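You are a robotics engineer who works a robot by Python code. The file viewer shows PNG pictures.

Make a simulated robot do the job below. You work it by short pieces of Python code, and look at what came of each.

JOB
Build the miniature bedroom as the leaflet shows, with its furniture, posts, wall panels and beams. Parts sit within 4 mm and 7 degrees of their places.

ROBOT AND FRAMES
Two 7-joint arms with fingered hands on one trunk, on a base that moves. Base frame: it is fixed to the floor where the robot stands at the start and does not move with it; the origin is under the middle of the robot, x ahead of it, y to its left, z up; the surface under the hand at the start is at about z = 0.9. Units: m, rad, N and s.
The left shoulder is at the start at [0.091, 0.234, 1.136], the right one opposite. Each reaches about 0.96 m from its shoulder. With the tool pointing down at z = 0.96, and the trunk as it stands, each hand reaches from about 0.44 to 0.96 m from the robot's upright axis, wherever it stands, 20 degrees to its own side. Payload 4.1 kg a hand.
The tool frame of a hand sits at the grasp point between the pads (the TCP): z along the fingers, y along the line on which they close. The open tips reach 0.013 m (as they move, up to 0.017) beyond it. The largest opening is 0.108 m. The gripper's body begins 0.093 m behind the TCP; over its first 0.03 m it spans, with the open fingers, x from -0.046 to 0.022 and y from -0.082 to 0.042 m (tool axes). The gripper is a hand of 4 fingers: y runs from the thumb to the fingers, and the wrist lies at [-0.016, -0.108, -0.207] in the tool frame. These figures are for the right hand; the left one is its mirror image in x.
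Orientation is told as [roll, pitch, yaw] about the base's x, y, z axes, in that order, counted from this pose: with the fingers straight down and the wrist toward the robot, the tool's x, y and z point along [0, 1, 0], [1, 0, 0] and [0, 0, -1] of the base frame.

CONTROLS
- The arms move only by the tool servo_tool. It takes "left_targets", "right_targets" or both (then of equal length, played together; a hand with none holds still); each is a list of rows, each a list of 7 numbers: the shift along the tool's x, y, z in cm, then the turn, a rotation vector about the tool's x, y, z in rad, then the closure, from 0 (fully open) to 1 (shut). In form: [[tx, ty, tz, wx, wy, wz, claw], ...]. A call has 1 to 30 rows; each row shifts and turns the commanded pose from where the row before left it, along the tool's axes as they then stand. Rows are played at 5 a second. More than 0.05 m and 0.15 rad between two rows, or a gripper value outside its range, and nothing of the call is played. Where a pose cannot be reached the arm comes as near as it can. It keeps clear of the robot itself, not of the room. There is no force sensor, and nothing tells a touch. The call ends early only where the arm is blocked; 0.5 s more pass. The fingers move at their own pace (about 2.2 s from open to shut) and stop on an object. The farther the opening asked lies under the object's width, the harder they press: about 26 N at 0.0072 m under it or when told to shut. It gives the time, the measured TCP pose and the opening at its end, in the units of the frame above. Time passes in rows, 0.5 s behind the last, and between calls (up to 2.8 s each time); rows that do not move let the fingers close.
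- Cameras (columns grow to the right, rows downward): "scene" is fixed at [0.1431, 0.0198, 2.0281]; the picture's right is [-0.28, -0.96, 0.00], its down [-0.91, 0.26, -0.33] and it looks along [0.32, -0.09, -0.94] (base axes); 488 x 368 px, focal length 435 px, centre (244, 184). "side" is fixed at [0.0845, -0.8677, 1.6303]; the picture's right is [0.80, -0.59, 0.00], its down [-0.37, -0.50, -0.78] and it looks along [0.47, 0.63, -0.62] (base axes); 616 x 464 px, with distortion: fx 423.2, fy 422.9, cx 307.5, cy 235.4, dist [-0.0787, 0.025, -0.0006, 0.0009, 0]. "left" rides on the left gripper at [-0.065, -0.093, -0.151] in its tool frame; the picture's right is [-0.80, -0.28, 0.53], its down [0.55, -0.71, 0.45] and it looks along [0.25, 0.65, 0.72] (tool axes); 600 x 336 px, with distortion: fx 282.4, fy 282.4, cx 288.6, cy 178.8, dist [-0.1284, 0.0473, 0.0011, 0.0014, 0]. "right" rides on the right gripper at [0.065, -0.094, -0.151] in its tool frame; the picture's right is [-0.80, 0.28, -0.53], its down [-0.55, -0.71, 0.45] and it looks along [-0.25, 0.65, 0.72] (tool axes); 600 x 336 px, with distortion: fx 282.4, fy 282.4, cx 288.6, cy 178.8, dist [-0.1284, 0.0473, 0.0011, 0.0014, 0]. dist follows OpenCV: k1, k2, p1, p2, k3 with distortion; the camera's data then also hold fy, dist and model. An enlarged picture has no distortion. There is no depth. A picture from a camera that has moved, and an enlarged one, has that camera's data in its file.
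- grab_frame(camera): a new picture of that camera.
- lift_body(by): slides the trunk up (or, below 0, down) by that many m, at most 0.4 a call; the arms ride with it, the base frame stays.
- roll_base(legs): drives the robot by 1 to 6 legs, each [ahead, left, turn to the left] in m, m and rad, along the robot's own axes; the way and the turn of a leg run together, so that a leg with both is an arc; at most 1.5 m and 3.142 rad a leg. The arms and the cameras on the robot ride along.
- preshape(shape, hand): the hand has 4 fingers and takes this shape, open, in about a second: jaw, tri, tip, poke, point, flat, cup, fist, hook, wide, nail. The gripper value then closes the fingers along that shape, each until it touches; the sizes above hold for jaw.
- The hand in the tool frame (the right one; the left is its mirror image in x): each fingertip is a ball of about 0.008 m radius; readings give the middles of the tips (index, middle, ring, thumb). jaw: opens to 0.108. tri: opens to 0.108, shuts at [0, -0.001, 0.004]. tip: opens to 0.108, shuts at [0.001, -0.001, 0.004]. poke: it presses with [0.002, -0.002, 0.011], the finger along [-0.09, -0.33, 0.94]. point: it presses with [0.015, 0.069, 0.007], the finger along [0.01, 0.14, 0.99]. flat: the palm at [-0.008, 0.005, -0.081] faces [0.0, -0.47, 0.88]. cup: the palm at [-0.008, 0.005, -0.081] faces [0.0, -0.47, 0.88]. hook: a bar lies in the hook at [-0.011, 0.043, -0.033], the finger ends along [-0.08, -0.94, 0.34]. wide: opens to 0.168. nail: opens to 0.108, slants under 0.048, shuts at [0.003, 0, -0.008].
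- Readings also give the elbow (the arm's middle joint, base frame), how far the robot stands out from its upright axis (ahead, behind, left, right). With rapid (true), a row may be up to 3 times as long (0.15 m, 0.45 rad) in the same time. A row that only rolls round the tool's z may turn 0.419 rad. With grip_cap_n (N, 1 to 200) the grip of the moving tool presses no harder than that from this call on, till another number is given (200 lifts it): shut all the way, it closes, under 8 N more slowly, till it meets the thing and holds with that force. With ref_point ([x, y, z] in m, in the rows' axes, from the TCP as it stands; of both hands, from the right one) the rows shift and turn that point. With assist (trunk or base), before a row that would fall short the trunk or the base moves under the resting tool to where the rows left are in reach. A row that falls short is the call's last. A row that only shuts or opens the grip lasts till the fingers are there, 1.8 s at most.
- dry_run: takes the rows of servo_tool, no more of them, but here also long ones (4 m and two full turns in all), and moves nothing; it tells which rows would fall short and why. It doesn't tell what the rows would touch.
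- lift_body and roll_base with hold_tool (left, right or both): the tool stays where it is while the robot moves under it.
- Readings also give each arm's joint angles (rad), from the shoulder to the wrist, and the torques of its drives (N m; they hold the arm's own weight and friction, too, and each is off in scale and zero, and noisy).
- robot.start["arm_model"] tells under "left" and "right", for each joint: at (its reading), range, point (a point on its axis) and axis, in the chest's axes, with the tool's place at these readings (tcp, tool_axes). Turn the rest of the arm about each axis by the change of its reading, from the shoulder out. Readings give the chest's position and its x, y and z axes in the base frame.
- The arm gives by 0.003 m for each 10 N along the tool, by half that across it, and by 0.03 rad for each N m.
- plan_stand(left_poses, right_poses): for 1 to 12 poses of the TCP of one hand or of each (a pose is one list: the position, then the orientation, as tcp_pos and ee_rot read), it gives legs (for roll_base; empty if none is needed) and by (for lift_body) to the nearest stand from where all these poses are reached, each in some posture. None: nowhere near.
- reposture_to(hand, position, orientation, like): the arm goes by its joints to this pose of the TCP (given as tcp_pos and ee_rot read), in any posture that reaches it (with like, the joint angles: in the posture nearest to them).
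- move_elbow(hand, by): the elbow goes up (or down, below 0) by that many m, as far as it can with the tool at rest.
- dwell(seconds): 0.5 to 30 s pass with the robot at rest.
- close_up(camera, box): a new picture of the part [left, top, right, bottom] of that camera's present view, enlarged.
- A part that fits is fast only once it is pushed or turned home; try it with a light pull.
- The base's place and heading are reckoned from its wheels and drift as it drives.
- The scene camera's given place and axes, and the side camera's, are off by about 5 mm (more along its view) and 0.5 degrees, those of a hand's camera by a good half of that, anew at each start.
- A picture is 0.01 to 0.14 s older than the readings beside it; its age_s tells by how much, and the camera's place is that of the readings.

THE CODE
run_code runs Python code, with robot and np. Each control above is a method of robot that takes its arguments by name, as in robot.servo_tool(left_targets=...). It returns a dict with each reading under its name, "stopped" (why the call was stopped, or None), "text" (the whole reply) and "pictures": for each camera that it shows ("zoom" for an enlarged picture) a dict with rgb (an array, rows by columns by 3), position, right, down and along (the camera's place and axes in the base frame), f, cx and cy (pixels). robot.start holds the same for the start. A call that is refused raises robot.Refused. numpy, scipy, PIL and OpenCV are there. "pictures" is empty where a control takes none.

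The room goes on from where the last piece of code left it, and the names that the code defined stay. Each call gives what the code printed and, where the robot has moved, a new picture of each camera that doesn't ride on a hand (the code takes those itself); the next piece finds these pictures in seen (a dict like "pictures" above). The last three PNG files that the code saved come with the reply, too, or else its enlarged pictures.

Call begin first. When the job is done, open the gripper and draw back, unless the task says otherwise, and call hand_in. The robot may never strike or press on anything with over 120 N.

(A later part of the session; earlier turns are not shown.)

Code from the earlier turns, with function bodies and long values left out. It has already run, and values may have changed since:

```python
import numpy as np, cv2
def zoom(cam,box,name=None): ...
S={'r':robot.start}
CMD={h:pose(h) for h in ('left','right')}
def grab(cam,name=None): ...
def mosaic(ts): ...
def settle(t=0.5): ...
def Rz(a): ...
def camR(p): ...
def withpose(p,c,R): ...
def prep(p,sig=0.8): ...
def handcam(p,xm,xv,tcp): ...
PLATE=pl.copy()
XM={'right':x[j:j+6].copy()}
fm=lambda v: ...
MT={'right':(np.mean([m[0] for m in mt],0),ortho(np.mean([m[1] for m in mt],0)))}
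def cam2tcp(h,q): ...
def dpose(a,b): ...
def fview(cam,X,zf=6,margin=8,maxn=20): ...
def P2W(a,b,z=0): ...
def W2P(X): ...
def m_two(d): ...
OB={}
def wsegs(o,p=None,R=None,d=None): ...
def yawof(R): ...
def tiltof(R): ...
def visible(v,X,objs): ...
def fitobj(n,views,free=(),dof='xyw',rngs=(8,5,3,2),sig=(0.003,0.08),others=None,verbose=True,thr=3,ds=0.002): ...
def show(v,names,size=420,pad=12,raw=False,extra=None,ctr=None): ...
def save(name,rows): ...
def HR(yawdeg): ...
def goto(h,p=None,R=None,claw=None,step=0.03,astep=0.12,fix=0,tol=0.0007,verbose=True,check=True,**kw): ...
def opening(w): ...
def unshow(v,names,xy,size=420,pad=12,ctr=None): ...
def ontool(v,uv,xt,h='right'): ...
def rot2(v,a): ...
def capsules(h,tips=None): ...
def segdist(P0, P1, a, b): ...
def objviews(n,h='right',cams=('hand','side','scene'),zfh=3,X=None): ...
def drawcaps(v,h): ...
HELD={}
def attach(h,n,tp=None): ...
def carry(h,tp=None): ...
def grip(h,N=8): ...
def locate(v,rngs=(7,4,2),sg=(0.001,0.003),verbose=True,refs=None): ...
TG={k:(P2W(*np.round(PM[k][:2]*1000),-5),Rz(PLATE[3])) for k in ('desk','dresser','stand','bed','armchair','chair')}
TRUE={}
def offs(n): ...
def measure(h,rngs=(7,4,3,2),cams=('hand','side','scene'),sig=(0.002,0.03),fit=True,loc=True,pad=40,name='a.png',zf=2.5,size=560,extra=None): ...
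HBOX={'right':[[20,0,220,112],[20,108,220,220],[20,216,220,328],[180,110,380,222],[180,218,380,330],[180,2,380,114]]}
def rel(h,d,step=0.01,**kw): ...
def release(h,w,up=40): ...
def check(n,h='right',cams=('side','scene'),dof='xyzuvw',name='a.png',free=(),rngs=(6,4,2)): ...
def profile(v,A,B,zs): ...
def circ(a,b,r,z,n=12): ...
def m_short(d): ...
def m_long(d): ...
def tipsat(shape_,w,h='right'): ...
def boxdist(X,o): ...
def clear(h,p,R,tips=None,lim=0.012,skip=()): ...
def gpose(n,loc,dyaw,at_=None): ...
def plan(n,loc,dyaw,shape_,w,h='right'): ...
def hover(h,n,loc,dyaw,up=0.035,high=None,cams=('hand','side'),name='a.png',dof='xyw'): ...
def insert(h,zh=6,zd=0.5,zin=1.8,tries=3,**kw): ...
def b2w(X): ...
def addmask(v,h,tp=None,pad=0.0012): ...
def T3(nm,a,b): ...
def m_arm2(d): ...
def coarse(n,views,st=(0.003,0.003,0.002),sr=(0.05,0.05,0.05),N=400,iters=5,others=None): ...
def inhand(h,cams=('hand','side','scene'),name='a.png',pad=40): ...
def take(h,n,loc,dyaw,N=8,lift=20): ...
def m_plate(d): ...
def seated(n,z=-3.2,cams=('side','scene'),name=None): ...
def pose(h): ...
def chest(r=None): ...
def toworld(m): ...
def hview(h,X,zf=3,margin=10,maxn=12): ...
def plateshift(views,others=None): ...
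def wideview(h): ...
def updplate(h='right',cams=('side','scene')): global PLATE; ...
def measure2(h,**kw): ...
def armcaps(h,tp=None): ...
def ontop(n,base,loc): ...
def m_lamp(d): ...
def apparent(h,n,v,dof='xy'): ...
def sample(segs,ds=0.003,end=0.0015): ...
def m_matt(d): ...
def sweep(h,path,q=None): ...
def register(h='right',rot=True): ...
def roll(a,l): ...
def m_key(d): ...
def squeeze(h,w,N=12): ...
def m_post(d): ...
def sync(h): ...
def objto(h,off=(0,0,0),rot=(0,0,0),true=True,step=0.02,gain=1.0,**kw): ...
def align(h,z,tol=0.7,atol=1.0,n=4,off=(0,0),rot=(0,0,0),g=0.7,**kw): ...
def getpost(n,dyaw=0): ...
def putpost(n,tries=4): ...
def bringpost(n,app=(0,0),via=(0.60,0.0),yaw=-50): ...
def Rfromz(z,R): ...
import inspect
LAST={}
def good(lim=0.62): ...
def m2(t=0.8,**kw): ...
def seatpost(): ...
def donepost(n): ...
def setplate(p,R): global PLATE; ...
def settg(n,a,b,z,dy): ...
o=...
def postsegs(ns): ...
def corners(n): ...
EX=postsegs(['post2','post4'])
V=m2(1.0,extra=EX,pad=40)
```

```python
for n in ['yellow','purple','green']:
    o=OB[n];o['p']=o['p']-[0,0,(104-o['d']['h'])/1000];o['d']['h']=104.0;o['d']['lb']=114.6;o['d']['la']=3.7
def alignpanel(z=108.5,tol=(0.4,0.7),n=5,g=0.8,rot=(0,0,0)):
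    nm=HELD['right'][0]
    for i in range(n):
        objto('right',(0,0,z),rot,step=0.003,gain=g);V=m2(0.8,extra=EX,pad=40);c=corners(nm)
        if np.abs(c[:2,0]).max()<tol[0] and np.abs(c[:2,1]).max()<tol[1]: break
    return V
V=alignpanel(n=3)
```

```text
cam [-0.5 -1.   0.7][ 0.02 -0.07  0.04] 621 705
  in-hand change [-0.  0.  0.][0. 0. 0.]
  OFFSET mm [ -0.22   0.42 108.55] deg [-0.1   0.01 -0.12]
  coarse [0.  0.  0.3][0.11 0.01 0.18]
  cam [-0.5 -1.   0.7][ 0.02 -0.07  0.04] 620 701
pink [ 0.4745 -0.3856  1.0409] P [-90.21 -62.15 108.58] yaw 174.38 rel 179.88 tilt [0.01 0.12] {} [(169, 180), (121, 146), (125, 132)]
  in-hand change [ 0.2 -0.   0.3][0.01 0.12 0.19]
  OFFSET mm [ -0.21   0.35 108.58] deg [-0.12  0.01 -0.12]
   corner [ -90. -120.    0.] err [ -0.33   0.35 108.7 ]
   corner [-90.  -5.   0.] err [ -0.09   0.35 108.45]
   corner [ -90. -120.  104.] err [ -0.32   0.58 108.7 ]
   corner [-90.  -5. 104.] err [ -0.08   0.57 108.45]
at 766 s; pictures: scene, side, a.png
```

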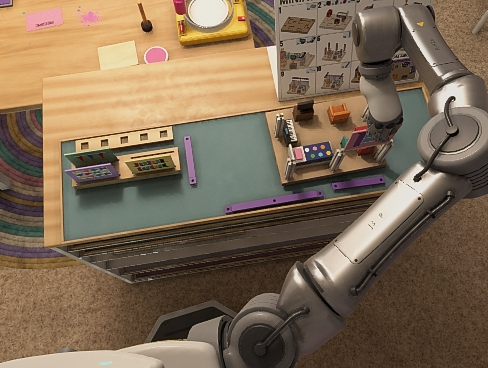

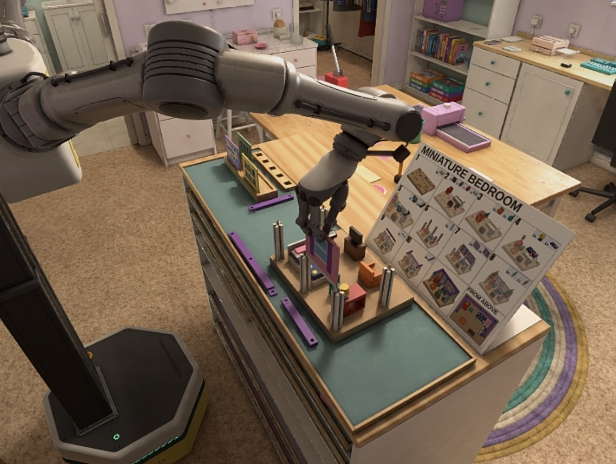

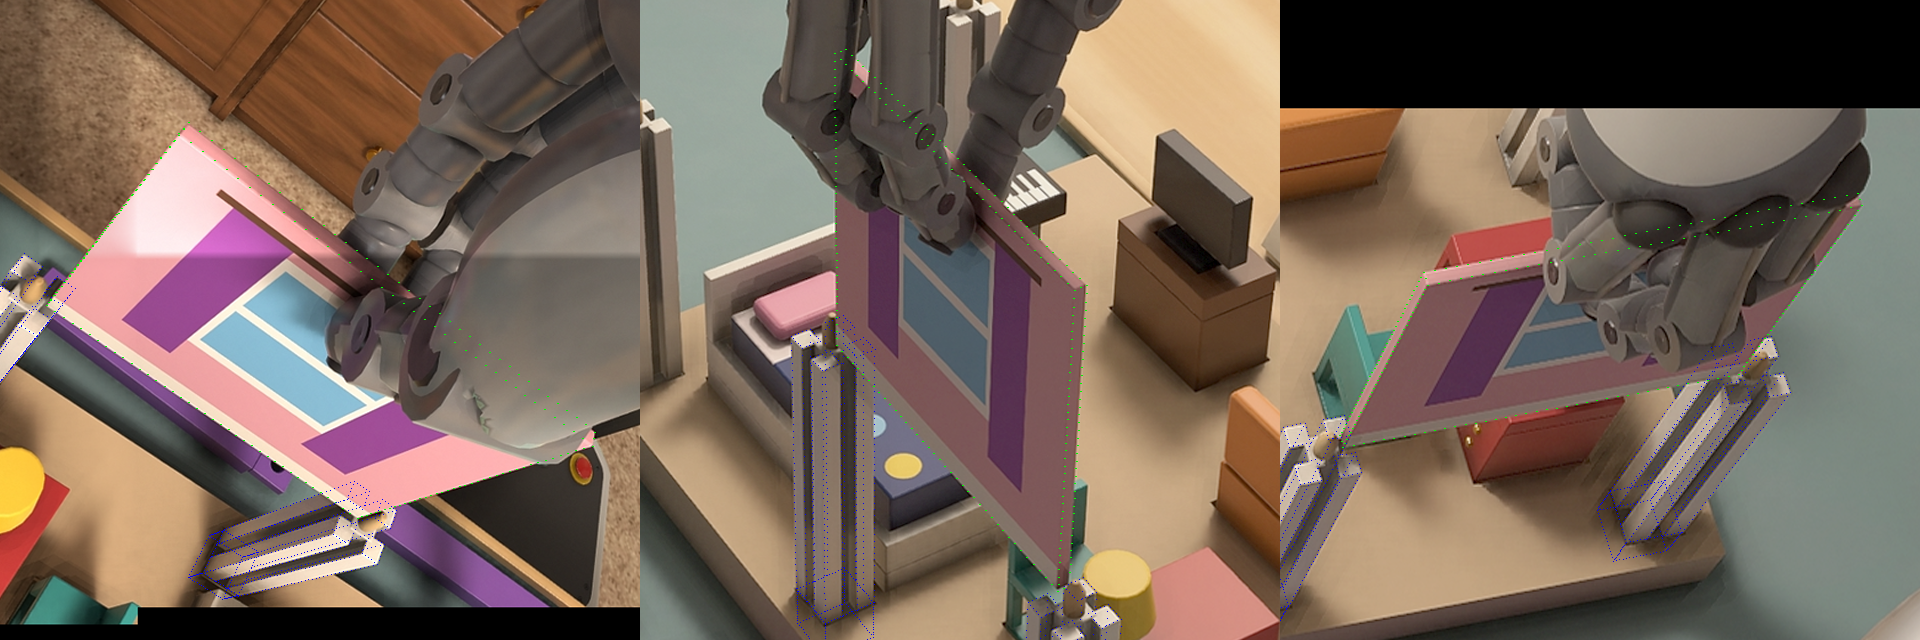

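```python
objto('right',(0,0,102),step=0.0015,gain=0.6);V=m2(0.5,extra=EX,pad=40);c=corners('pink')
```

```text
cam [ 1.8 -0.9 -0.1][-0.1  -0.14 -0.02] 270 511
  in-hand change [0. 0. 0.][ 0. -0. -0.]
  OFFSET mm [  3.73   0.62 101.4 ] deg [-0.16 -0.03 -0.16]
  coarse [-1.6  0.1 -2.3][ 0.13 -0.69  1.18]
  cam [ 1.8 -0.9 -0.1][-0.1  -0.14 -0.01] 280 509
pink [ 0.4776 -0.3858  1.0316] P [-87.09 -62.09  99.26] yaw 175.93 rel -178.57 tilt [-0.87  0.26] {} [(94, 123), (83, 113), (77, 99)]
  in-hand change [ 0.3 -0.1 -0.2][ 0.13  0.35 -0.38]
  OFFSET mm [ 2.91  0.41 99.26] deg [-0.27 -0.87  1.43]
   corner [ -90. -120.    0.] err [ 4.34  0.43 99.54]
   corner [-90.  -5.   0.] err [ 1.48  0.39 98.98]
   corner [ -90. -120.  104.] err [ 2.77  0.9  99.53]
   corner [-90.  -5. 104.] err [-0.09  0.86 98.97]
at 768 s; pictures: scene, side, a.png
```

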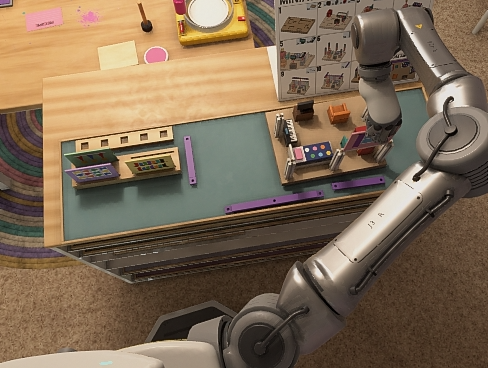

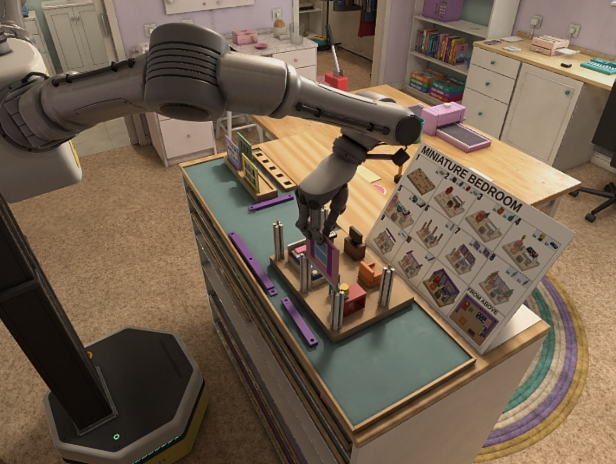

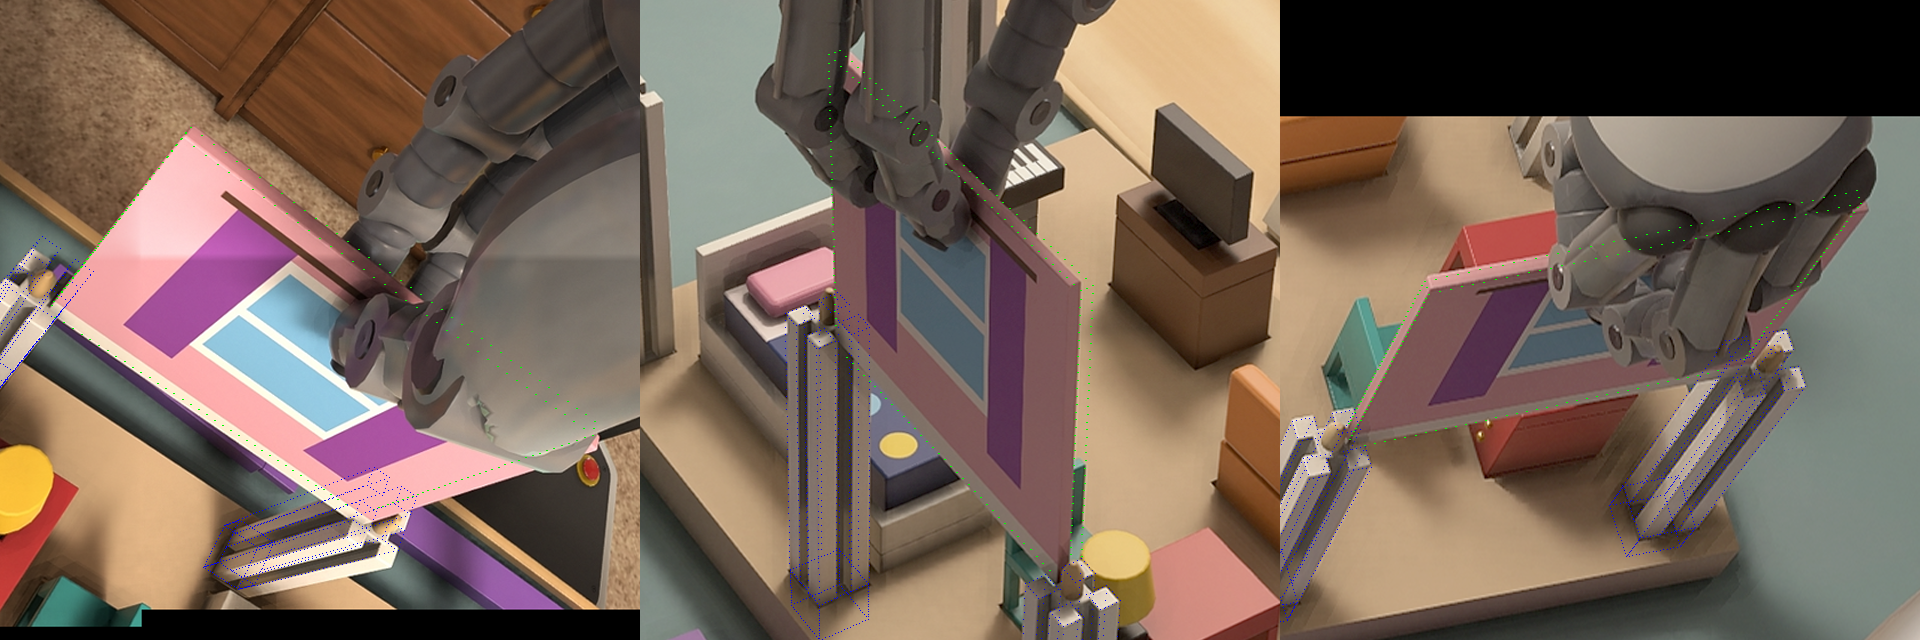

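```python
print(fm(dpose(pose('right'),CMD['right'])))
OB['pink']['p']=TG['pink'][0]+[0,0,0.102];OB['pink']['R']=TG['pink'][1].copy()
Vf=V[1:];fitobj('pink',Vf,dof='xyzuvw',rngs=(6,4,3,2),sig=(0.002,0.03));c=corners('pink')
save('a.png',[[show(v,'pink',800,40,extra=EX) for v in Vf]])
```

```text
[ 4.7 -0.4 -1.9][ 0.11  0.1  -0.05]
pink [ 0.4756 -0.3857  1.0347] P [-89.03 -62.15 102.42] yaw 174.1 rel 179.6 tilt [-0.78  0.27] {} [(128, 139), (116, 122)]
   corner [ -90. -120.    0.] err [  0.57   0.35 102.69]
   corner [-90.  -5.   0.] err [  1.37   0.35 102.16]
   corner [ -90. -120.  104.] err [ -0.84   0.84 102.67]
   corner [-90.  -5. 104.] err [ -0.04   0.84 102.14]
at 768 s; pictures: a.png
```

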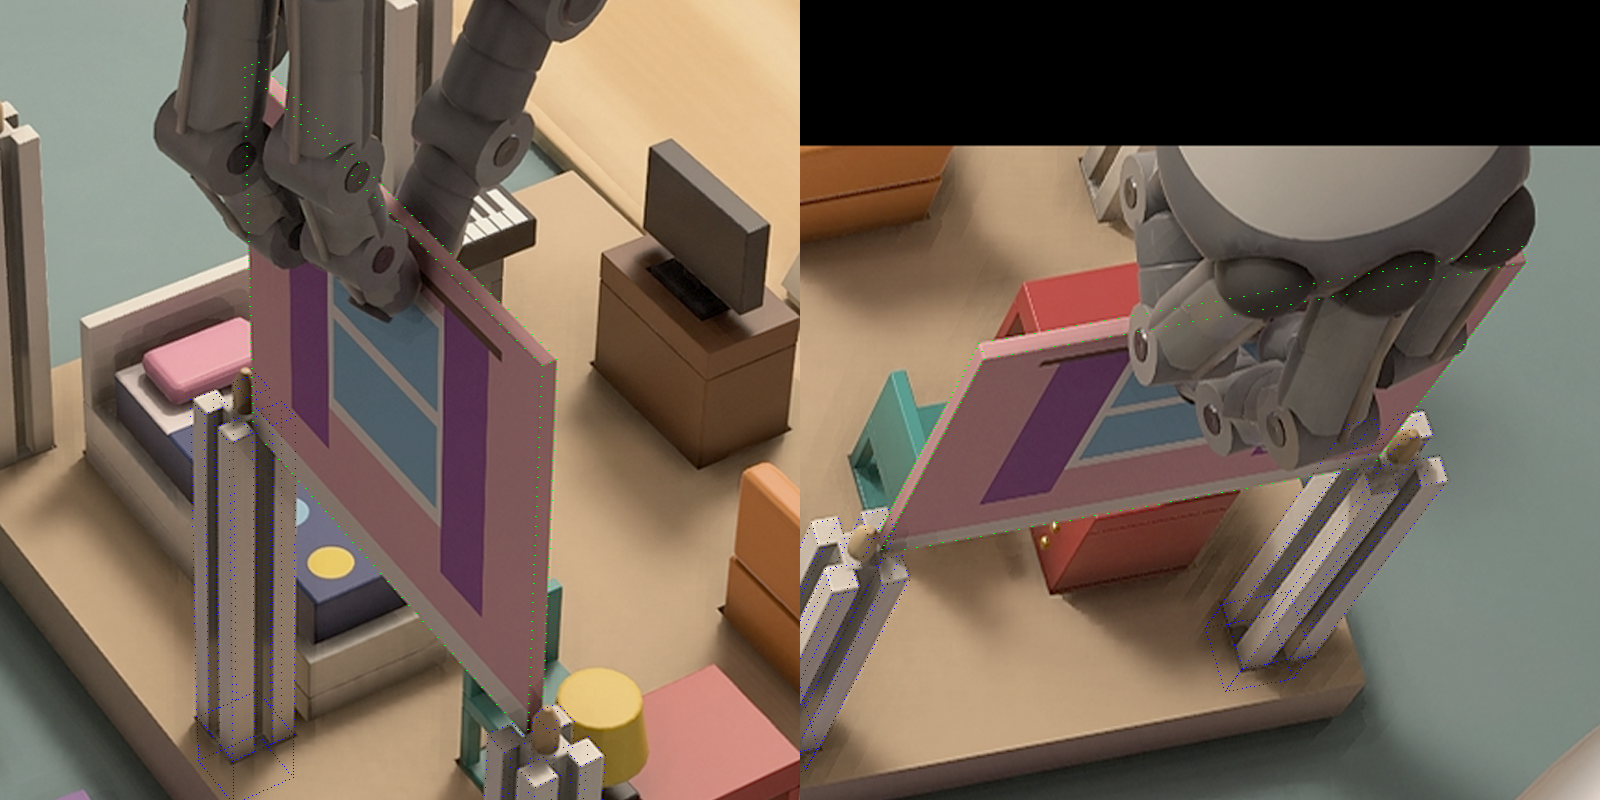

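```python
src=inspect.getsource(locate).replace("    q['dx']=x;return q","    q['dx']=x;q['inl']=(int((r<0.8).sum()),int(ok.sum()));return q")
exec(src)
TC={}   # command pose at the last trusted measurement, and the true pose then
def expected(h):
    (pc,Rc),(pt,Rt)=TC[h];p,R=CMD[h];return pt+(p-pc),R@Rc.T@Rt
def m3(t=0.6,h='right',cams=('hand','side','scene'),size=640,pad=40,name='a.png',extra=None,rngs=(6,4,3,2),crs=False,lim=0.62):
    if t: settle(t)
    n=HELD[h][0];tr=pose(h);cands=[tr]+([expected(h)] if h in TC else []);carry(h,cands[-1]);X=wsegs(OB[n]).reshape(-1,3);V=[];tp=cands[-1]
    if 'hand' in cams:
        ts=[zoom(h,b) for b in HBOX[h]];m=handcam(mosaic(ts),XM[h],np.zeros(6),np.zeros(3));m['full']=handcam(grab(h),XM[h],np.zeros(6),np.zeros(3));m['cam']=h;m=toworld(m);prep(m)
        c_,R_=MT[h];best=None
        for k,cp in enumerate([cam2tcp(h,m)]+cands[1:]):
            q=withpose(m,cp[0]+cp[1]@c_,cp[1]@R_);carry(h,cp);addmask(m,h,cam2tcp(h,m));q['mask']=m['mask'];q=locate(q,verbose=False)
            if best is None or q['inl'][0]>best['inl'][0]: best=q;best['k']=k
        tp=cam2tcp(h,best);V.append(best);print('  cam',best['k'],best['inl'],'vs reading',fm(dpose(tp,tr)))
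    carry(h,tp)
    for c in cams:
        if c!='hand': V.append(addmask(fview(c,X,margin=4),h,tp,pad=0.002))
    o=OB[n];st0=(o['p'].copy(),o['R'].copy());res=[]
    for k in range(3):
        o['p'],o['R']=st0[0].copy(),st0[1].copy()
        if k: coarse(n,V,st=(0.002,0.002,0.002) if k==1 else (0.004,0.004,0.003),sr=(0.03,0.03,0.03) if k==1 else (0.06,0.06,0.06))
        fitobj(n,V,dof='xyzuvw',rngs=rngs if k==0 else (4,3,2),sig=(0.002,0.03),verbose=False);st=LAST['st'];a=sum(s[0] for s in st);res.append((a,a/max(1,sum(s[1] for s in st)),o['p'].copy(),o['R'].copy(),st))
        if res[-1][1]>0.85 and not (crs and k==0): break
    a,ra,o['p'],o['R'],st=max(res,key=lambda r:r[0]);LAST['st']=st
    old=HELD[h];attach(h,n,tp);TRUE[h]=tp;TC[h]=((CMD[h][0].copy(),CMD[h][1].copy()),tp)
    print('  fit',st,[r[0] for r in res],'in-hand change',fm(dpose(HELD[h][1:],old[1:])),'w',S['r'][h+'_gripper_width'])
    if n in TG: e,an=offs(n);print('  OFFSET mm',e.round(2),'deg',an.round(2))
    if name: save(name,[[show(v,n,size,pad,extra=extra) for v in V]])
    assert ra>lim,'lost track'
    return V
n_,t_,Rr_=HELD['right'];Rh=OB['pink']['R']@Rr_.T;TC['right']=((CMD['right'][0].copy(),CMD['right'][1].copy()),(OB['pink']['p']-Rh@t_,Rh))
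V=m3(extra=EX);c=corners('pink')
```

```text
cam 0 (278, 509) vs reading [ 4.6 -1.3  0.5][-0.07 -0.02  0.11]
  coarse [-0.1  0.  -0. ][ 0.47  0.05 -0.31]
  coarse [-0.   0.2 -0.2][ 0.44  0.02 -0.33]
  fit [(94, 123), (84, 113), (76, 98)] [254, 254, 254] in-hand change [-0.   0.1  0. ][-0.01 -0.01  0.01] w 0.0041
  OFFSET mm [ 2.87  0.43 99.25] deg [-0.27 -0.84  1.42]
   corner [ -90. -120.    0.] err [ 4.29  0.45 99.52]
   corner [-90.  -5.   0.] err [ 1.45  0.41 98.97]
   corner [ -90. -120.  104.] err [ 2.77  0.91 99.51]
   corner [-90.  -5. 104.] err [-0.08  0.87 98.96]
at 768 s; pictures: scene, side, a.png
```

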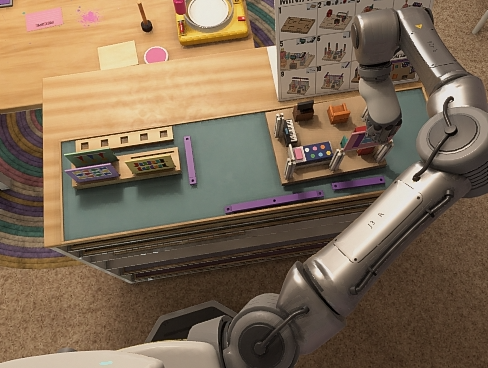

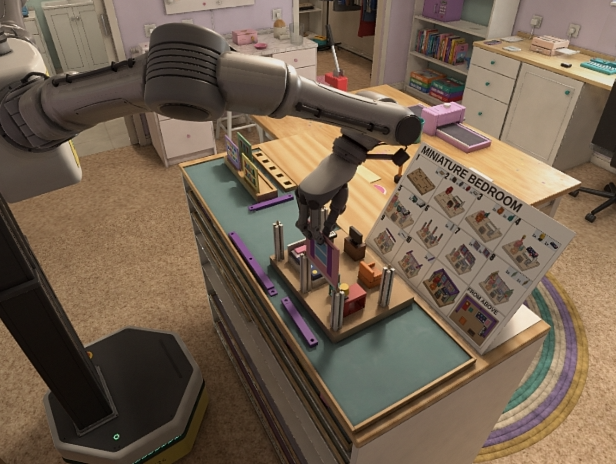

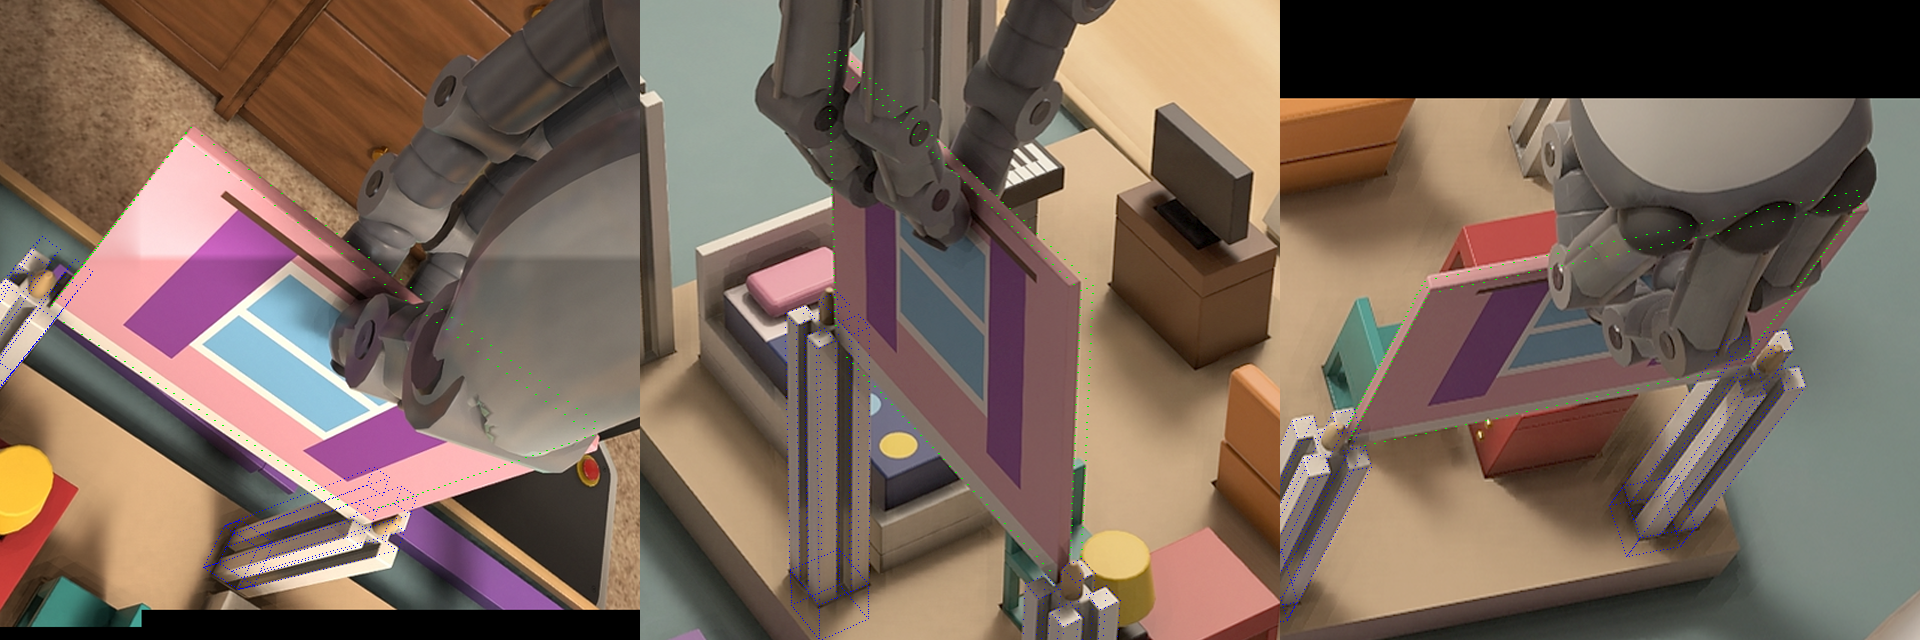

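```python
h='right';ts=[zoom(h,b) for b in HBOX[h]];m=handcam(mosaic(ts),XM[h],np.zeros(6),np.zeros(3));m['full']=handcam(grab(h),XM[h],np.zeros(6),np.zeros(3));m['cam']=h;m=toworld(m);prep(m)
tr=pose(h);tp=cam2tcp(h,m);print('pic vs reading',fm(dpose(tp,tr)),'reading vs cmd',fm(dpose(tr,CMD[h])))
addmask(m,h,tp);c_,R_=MT[h]
OB['pink']['p']=TG['pink'][0]+[0,0,0.102];OB['pink']['R']=TG['pink'][1].copy()
for d in [(0,0,0),(-2,0,0),(-4,0,0),(-6,0,0),(-4,0,2),(-2,0,2)]:
    q=withpose(m,m['position']+np.array(d)/1000,camR(m));q=locate(q,verbose=False);print(d,q['inl'],fm(dpose(cam2tcp(h,q),tr)))
```

```text
pic vs reading [ 2.7 -0.3  0.6][0.03 0.11 0.12] reading vs cmd [ 4.7 -0.4 -1.9][ 0.11  0.1  -0.05]
(0, 0, 0) (262, 513) [ 4.6 -1.2  0.5][-0.08 -0.01  0.1 ]
(-2, 0, 0) (614, 695) [-0.7 -1.1  0.3][-0.03 -0.24  0.21]
(-4, 0, 0) (613, 693) [-0.7 -1.1  0.2][-0.03 -0.26  0.2 ]
(-6, 0, 0) (300, 478) [-4.7 -1.   1.4][0.08 0.06 0.24]
(-4, 0, 2) (616, 694) [-0.7 -1.1  0.4][-0.03 -0.27  0.22]
(-2, 0, 2) (619, 694) [-0.6 -1.1  0.4][-0.03 -0.25  0.22]
at 768 s; pictures: 3275_zoom.png, 3276_zoom.png, 3277_zoom.png
```

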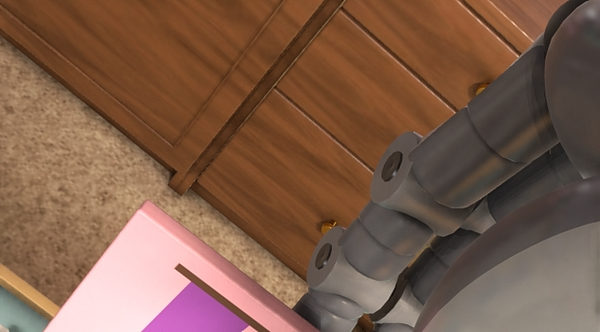

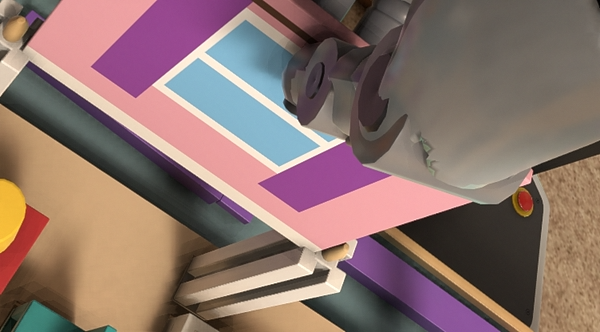

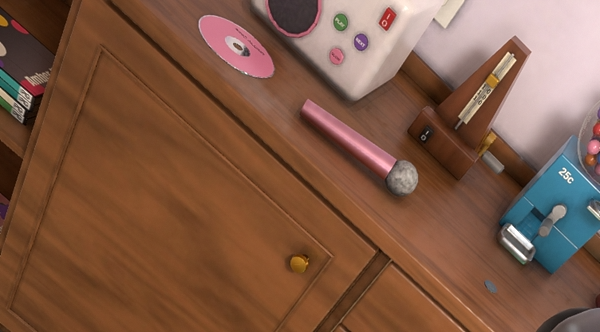

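```python
def bestloc(h,m,cands):
    c_,R_=MT[h];best=None;addmask(m,h,cam2tcp(h,m))
    starts=[(cp[0]+cp[1]@c_,cp[1]@R_) for cp in cands]
    starts+=[(starts[0][0]+np.array(d)*0.0028,starts[0][1]) for d in [(1,0,0),(-1,0,0),(0,1,0),(0,-1,0),(0,0,1),(0,0,-1)]]
    for k,(c,R) in enumerate(starts):
        q=locate(withpose(m,c,R),verbose=False);q['k']=k
        if best is None or q['inl'][0]>best['inl'][0]: best=q
        if k>=len(cands)-1 and best['inl'][0]>0.72*best['inl'][1]: break
    return best
def m3(t=0.6,h='right',cams=('hand','side','scene'),size=640,pad=40,name='a.png',extra=None,rngs=(6,4,3,2),crs=False,lim=0.62):
    if t: settle(t)
    n=HELD[h][0];tr=pose(h);cands=([expected(h)] if h in TC else [])+[tr];carry(h,cands[0]);X=wsegs(OB[n]).reshape(-1,3);V=[];tp=cands[0]
    if 'hand' in cams:
        ts=[zoom(h,b) for b in HBOX[h]];m=handcam(mosaic(ts),XM[h],np.zeros(6),np.zeros(3));m['full']=handcam(grab(h),XM[h],np.zeros(6),np.zeros(3));m['cam']=h;m=toworld(m);prep(m)
        best=bestloc(h,m,cands+[cam2tcp(h,m)])
        tp=cam2tcp(h,best);V.append(best);print('  cam',best['k'],best['inl'],'vs reading',fm(dpose(tp,tr)),'vs expected',fm(dpose(tp,cands[0])))
    carry(h,tp)
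    for c in cams:
        if c!='hand': V.append(addmask(fview(c,X,margin=4),h,tp,pad=0.002))
    o=OB[n];st0=(o['p'].copy(),o['R'].copy());res=[]
    for k in range(3):
        o['p'],o['R']=st0[0].copy(),st0[1].copy()
        if k:
            import io,contextlib
            with contextlib.redirect_stdout(io.StringIO()): coarse(n,V,st=(0.002,0.002,0.002) if k==1 else (0.004,0.004,0.003),sr=(0.03,0.03,0.03) if k==1 else (0.06,0.06,0.06))
        fitobj(n,V,dof='xyzuvw',rngs=rngs if k==0 else (4,3,2),sig=(0.002,0.03),verbose=False);st=LAST['st'];a=sum(s[0] for s in st);res.append((a,a/max(1,sum(s[1] for s in st)),o['p'].copy(),o['R'].copy(),st))
        if res[-1][1]>0.85 and not (crs and k==0): break
    a,ra,o['p'],o['R'],st=max(res,key=lambda r:r[0]);LAST['st']=st
    old=HELD[h];attach(h,n,tp);TRUE[h]=tp;TC[h]=((CMD[h][0].copy(),CMD[h][1].copy()),tp)
    print('  fit',st,[r[0] for r in res],'in-hand change',fm(dpose(HELD[h][1:],old[1:])),'w',S['r'][h+'_gripper_width'])
    if n in TG: e,an=offs(n);print('  OFFSET mm',e.round(2),'deg',an.round(2))
    if name: save(name,[[show(v,n,size,pad,extra=extra) for v in V]])
    assert ra>lim,'lost track'
    return V
tp=cam2tcp(h,q);TC['right']=((CMD['right'][0].copy(),CMD['right'][1].copy()),tp);attach('right','pink',tp)
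V=m3(extra=EX,crs=True);c=corners('pink')
```

```text
cam 0 (614, 694) vs reading [-0.8 -1.1  0.3][-0.04 -0.29  0.22] vs expected [-0.1  0.  -0.1][-0.01 -0.04  0.  ]
  fit [(138, 174), (119, 137), (113, 121)] [370, 370] in-hand change [-0.2 -1.  -0.6][0.75 0.3  0.47] w 0.0041
  OFFSET mm [  0.93   0.28 102.53] deg [-0.25 -0.82 -0.46]
   corner [ -90. -120.    0.] err [  0.48   0.29 102.78]
   corner [-90.  -5.   0.] err [  1.39   0.28 102.29]
   corner [ -90. -120.  104.] err [ -1.01   0.74 102.77]
   corner [-90.  -5. 104.] err [ -0.1    0.74 102.28]
at 769 s; pictures: scene, side, a.png
```

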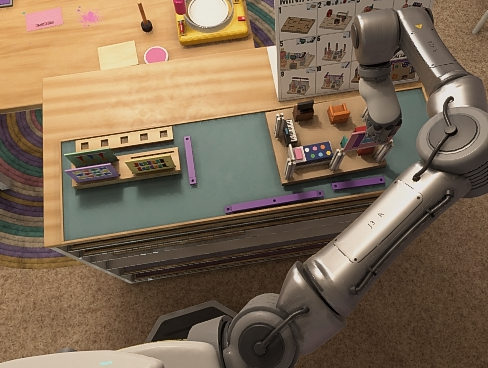

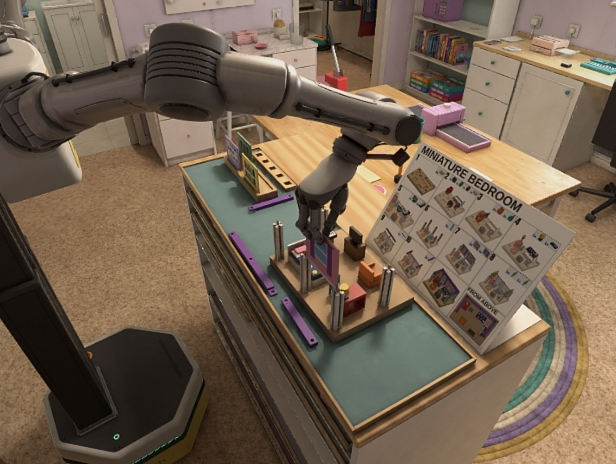

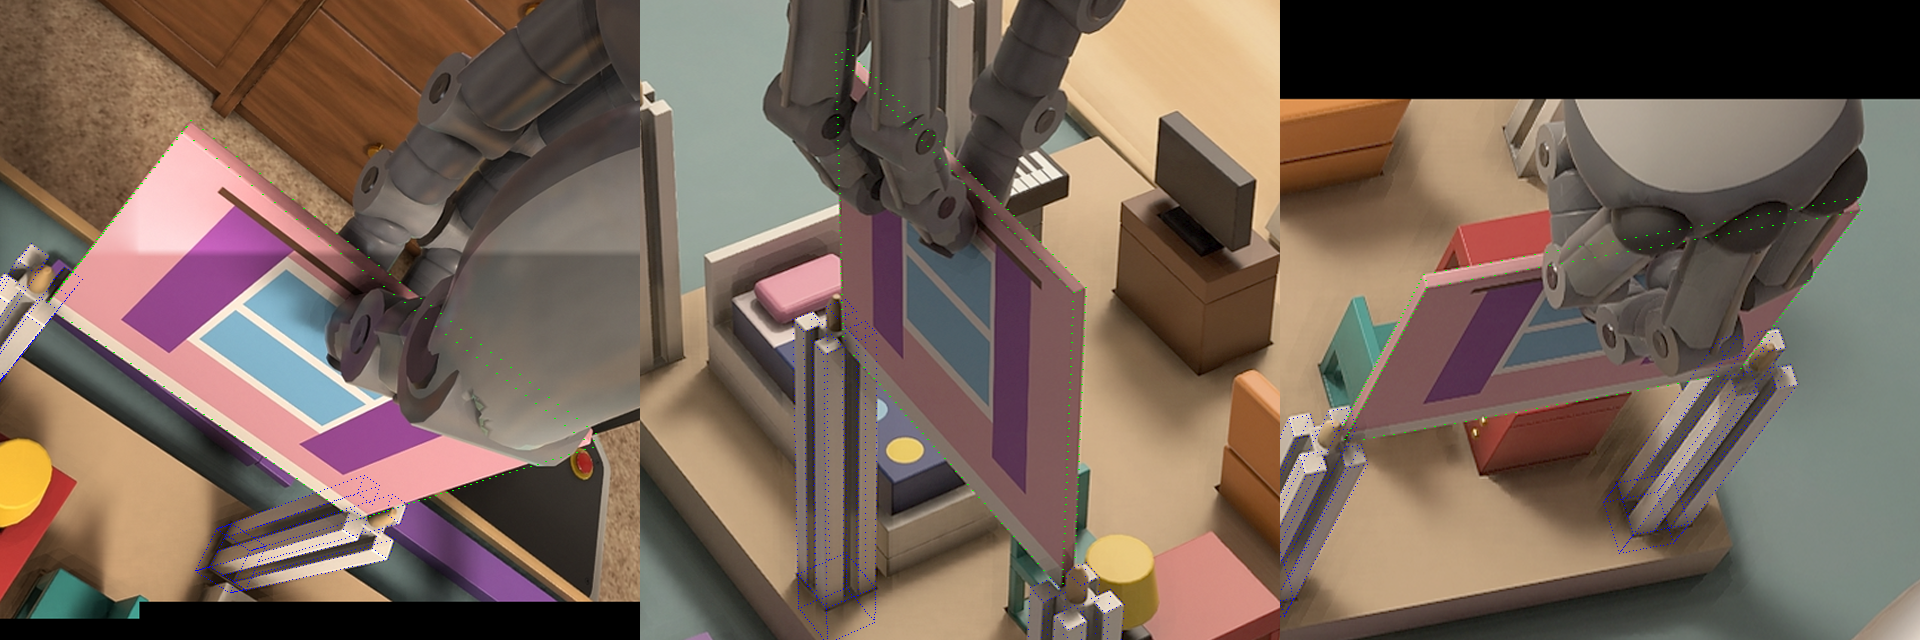

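```python
for n in ['post2','post4']:
    Vp=objviews(n,'right',('side','scene'));fitobj(n,Vp,dof='xyzuvw',rngs=(4,3,2),sig=(0.001,0.02),verbose=False);e,a=offs(n);print(n,e.round(2),a.round(2),LAST['st'],'top',((OB[n]['p']+OB[n]['R']@[0,0,0.1234]-TG[n][0]-[0,0,0.1234])@Rz(PLATE[3])*1000).round(2))
rows=[]
for b in (-3,-122):
    ctr=[P2W(-90+i,b+j,105+k) for i in(-12,12) for j in(-12,12) for k in (-10,14)]
    rows.append([show(v,'pink',450,2,raw=True,ctr=ctr) for v in V])
save('a.png',rows)
```

```text
post2 [-0.56  0.07  0.06] [-0.01  0.42  0.1 ] [(255, 261), (319, 336)] top [0.35 0.09 0.06]
post4 [-0.49 -0.07 -0.02] [-0.04  0.    0.01] [(287, 293), (261, 265)] top [-0.48  0.01 -0.02]
at 769 s; pictures: a.png
```

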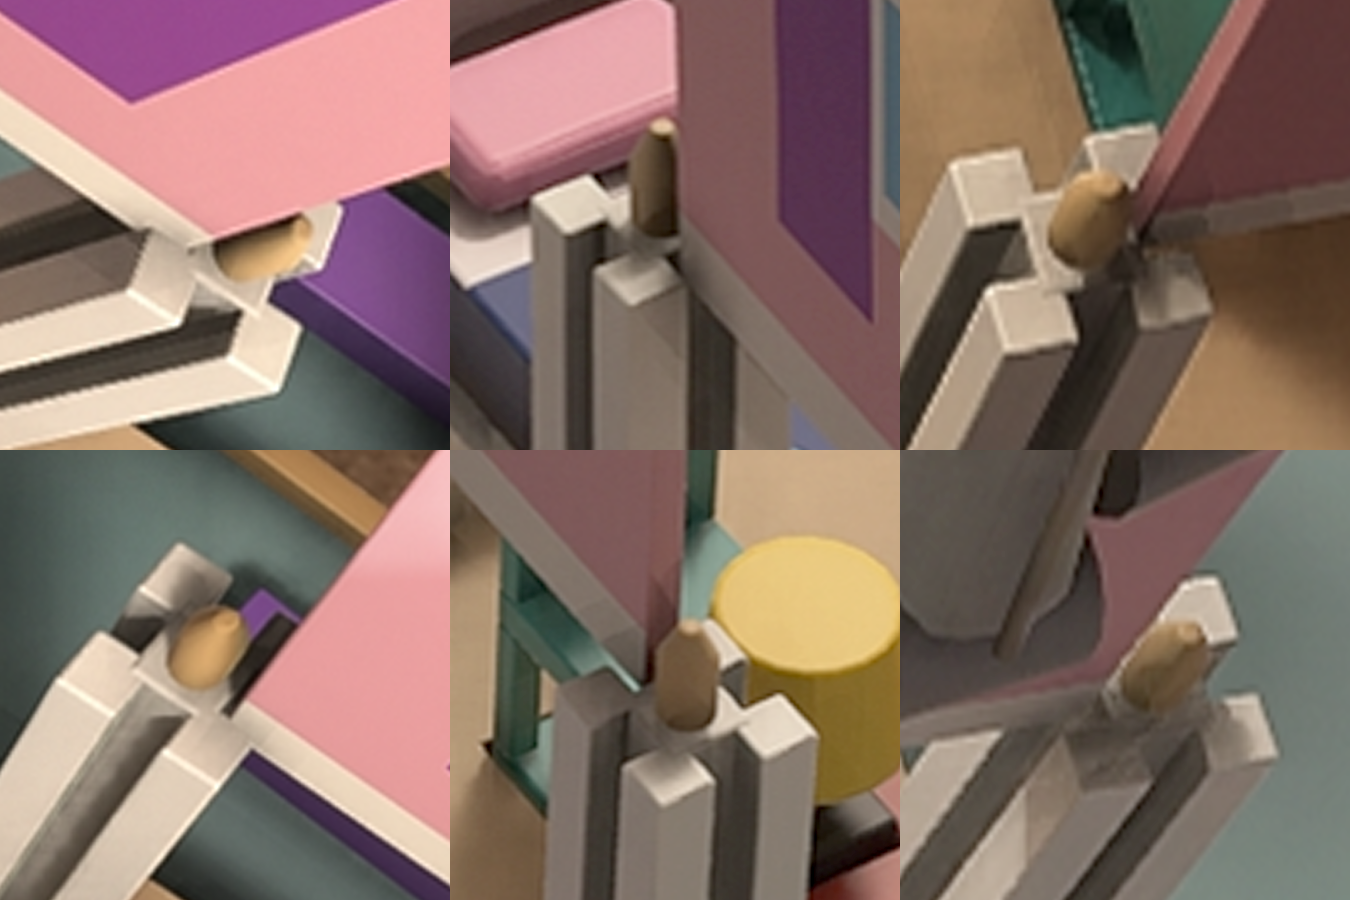

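```python
objto('right',(-0.3,0,92),step=0.002,gain=0.7);V=m3(extra=EX,name=None);c=corners('pink')
e,a=offs('pink')
assert e[2]<94
objto('right',(-0.3,0,70),step=0.004,gain=0.6);V=m3(extra=EX);c=corners('pink')
```

```text
cam 0 (547, 671) vs reading [ 1.  -0.2  1.5][-0.13  0.08  0.1 ] vs expected [1.7 0.2 0.3][-0.16  0.44  0.07]
  fit [(138, 161), (93, 123), (106, 120)] [337, 335, 336] in-hand change [0.1 0.4 1. ][ 0.25 -0.08 -0.55] w 0.0039
  OFFSET mm [ 0.66 -0.03 91.32] deg [-0.13 -0.06  0.47]
   corner [ -90. -120.    0.] err [ 1.13 -0.02 91.45]
   corner [-90.  -5.   0.] err [ 0.19 -0.03 91.18]
   corner [ -90. -120.  104.] err [ 1.02  0.22 91.45]
   corner [-90.  -5. 104.] err [ 0.07  0.22 91.18]
  cam 0 (478, 637) vs reading [ 1.7 -1.  -0.6][-0.34  0.39 -0.03] vs expected [ 0.5  0.8 -1.3][-0.29  0.29  0.15]
  fit [(126, 131), (78, 97), (51, 69)] [255] in-hand change [ 1.  -0.3  0.2][ 0.28  0.69 -1.11] w 0.0039
  OFFSET mm [ 0.41 -0.71 68.53] deg [-0.96 -0.11  1.49]
   corner [ -90. -120.    0.] err [ 1.9  -0.69 69.49]
   corner [-90.  -5.   0.] err [-1.08 -0.74 67.56]
   corner [ -90. -120.  104.] err [ 1.68  1.05 69.47]
   corner [-90.  -5. 104.] err [-1.29  1.   67.55]
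at 774 s; pictures: scene, side, a.png
```

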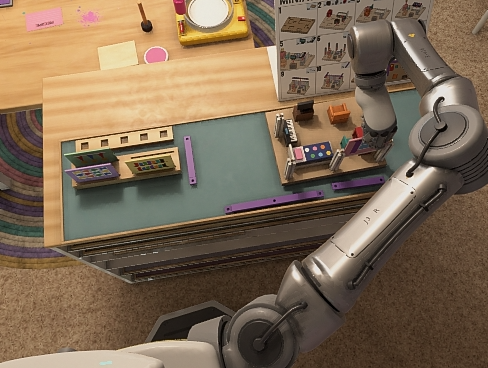

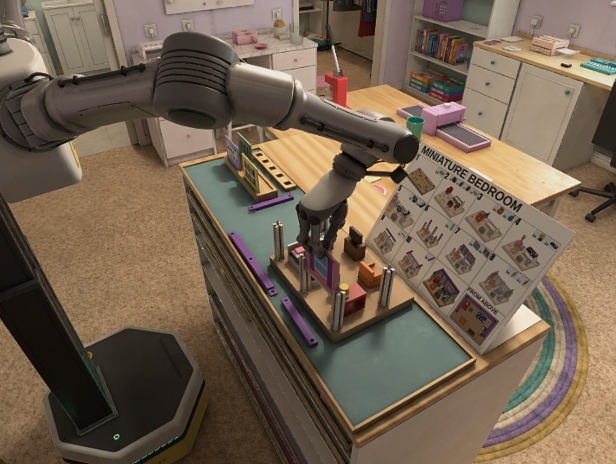

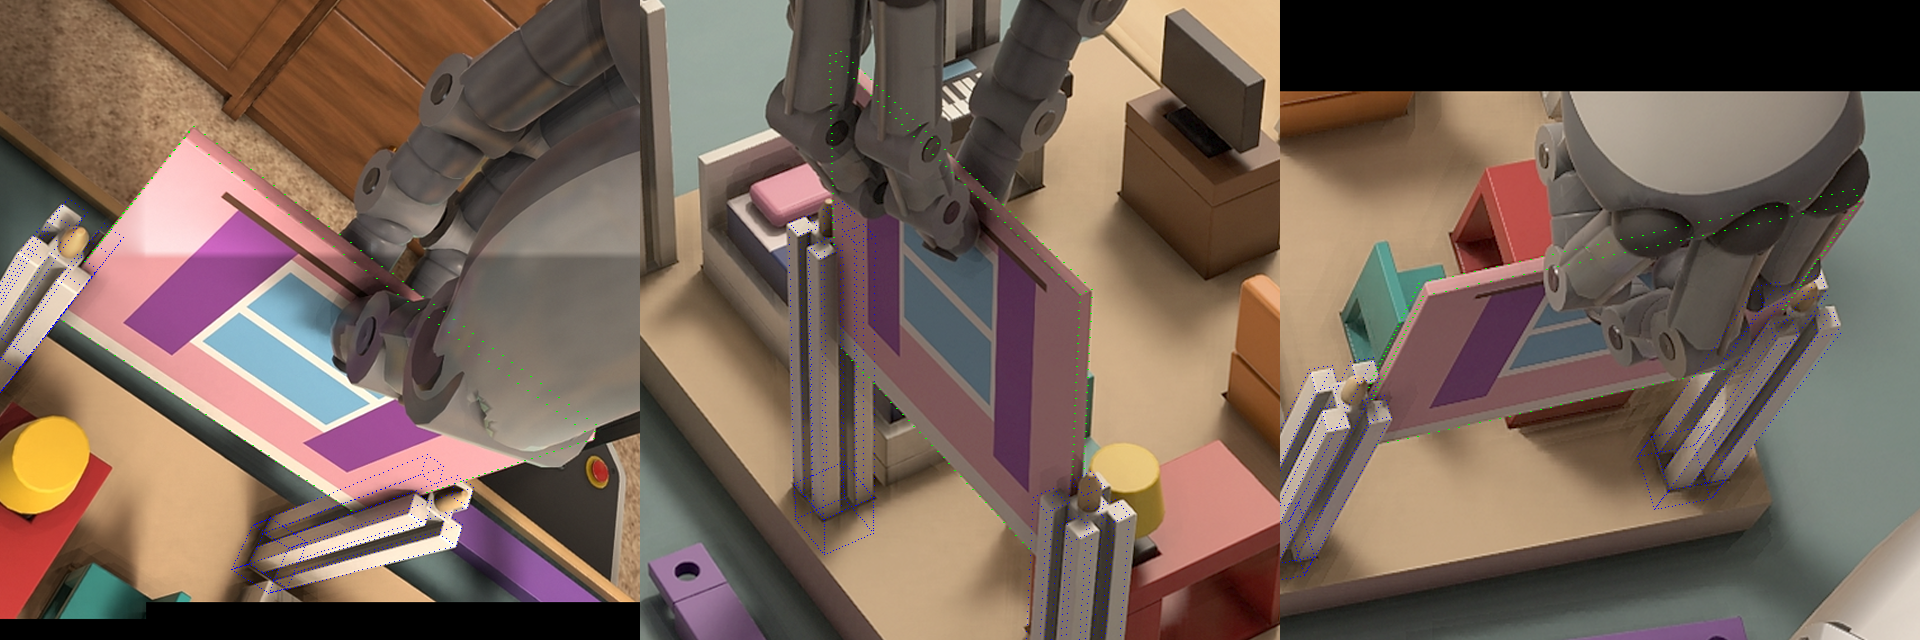

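```python
def tcpP(): return W2P(TRUE['right'][0]).round(2)
o=OB['pink'];print(tcpP(),(o['R'].T@(TRUE['right'][0]-o['p'])*1000).round(2))
rel('right',(-0.4,0,-30),step=0.004);V=m3(extra=EX,name=None,lim=0.5);print(tcpP())
e,a=offs('pink');assert e[2]<42
P=tcpP();rel('right',(np.clip(-90.3-P[0],-1,1)*0.7,0,6-e[2]),step=0.004);V=m3(extra=EX,lim=0.5);print(tcpP());c=corners('pink')
```

```text
[-89.32 -60.92 165.89] [-0.48 -0.65 97.38]
  cam 0 (395, 517) vs reading [2.  0.2 0.6][-0.26  0.65 -0.2 ] vs expected [ 0.5 -0.4  1.5][ 0.08  0.26 -0.17]
  fit [(72, 106), (68, 89), (48, 75)] [182, 188, 184] in-hand change [-0.5  0.1  0.4][ 0.18 -0.36 -0.04] w 0.0038
  OFFSET mm [-0.13 -0.42 39.58] deg [-0.52  0.01  1.33]
[-89.22 -61.23 137.34]
  cam 0 (380, 477) vs reading [ 0.9 -0.9 -0.2][-0.06  0.65 -0.14] vs expected [-0.9  0.4  0.2][ 0.19 -0.    0.06]
  fit [(79, 81), (69, 75), (20, 54)] [161, 161, 168] in-hand change [-0.4  3.2  0.2][-1.86 -0.09  1.38] w 0.0042
  OFFSET mm [-5.    0.23  6.31] deg [-0.5   1.88  0.01]
[-90.87 -60.96 104.  ]
   corner [ -90. -120.    0.] err [-4.98  0.24  6.81]
   corner [-90.  -5.   0.] err [-5.02  0.23  5.81]
   corner [ -90. -120.  104.] err [-1.56  1.15  6.75]
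   corner [-90.  -5. 104.] err [-1.61  1.14  5.75]
at 779 s; pictures: scene, side, a.png
```

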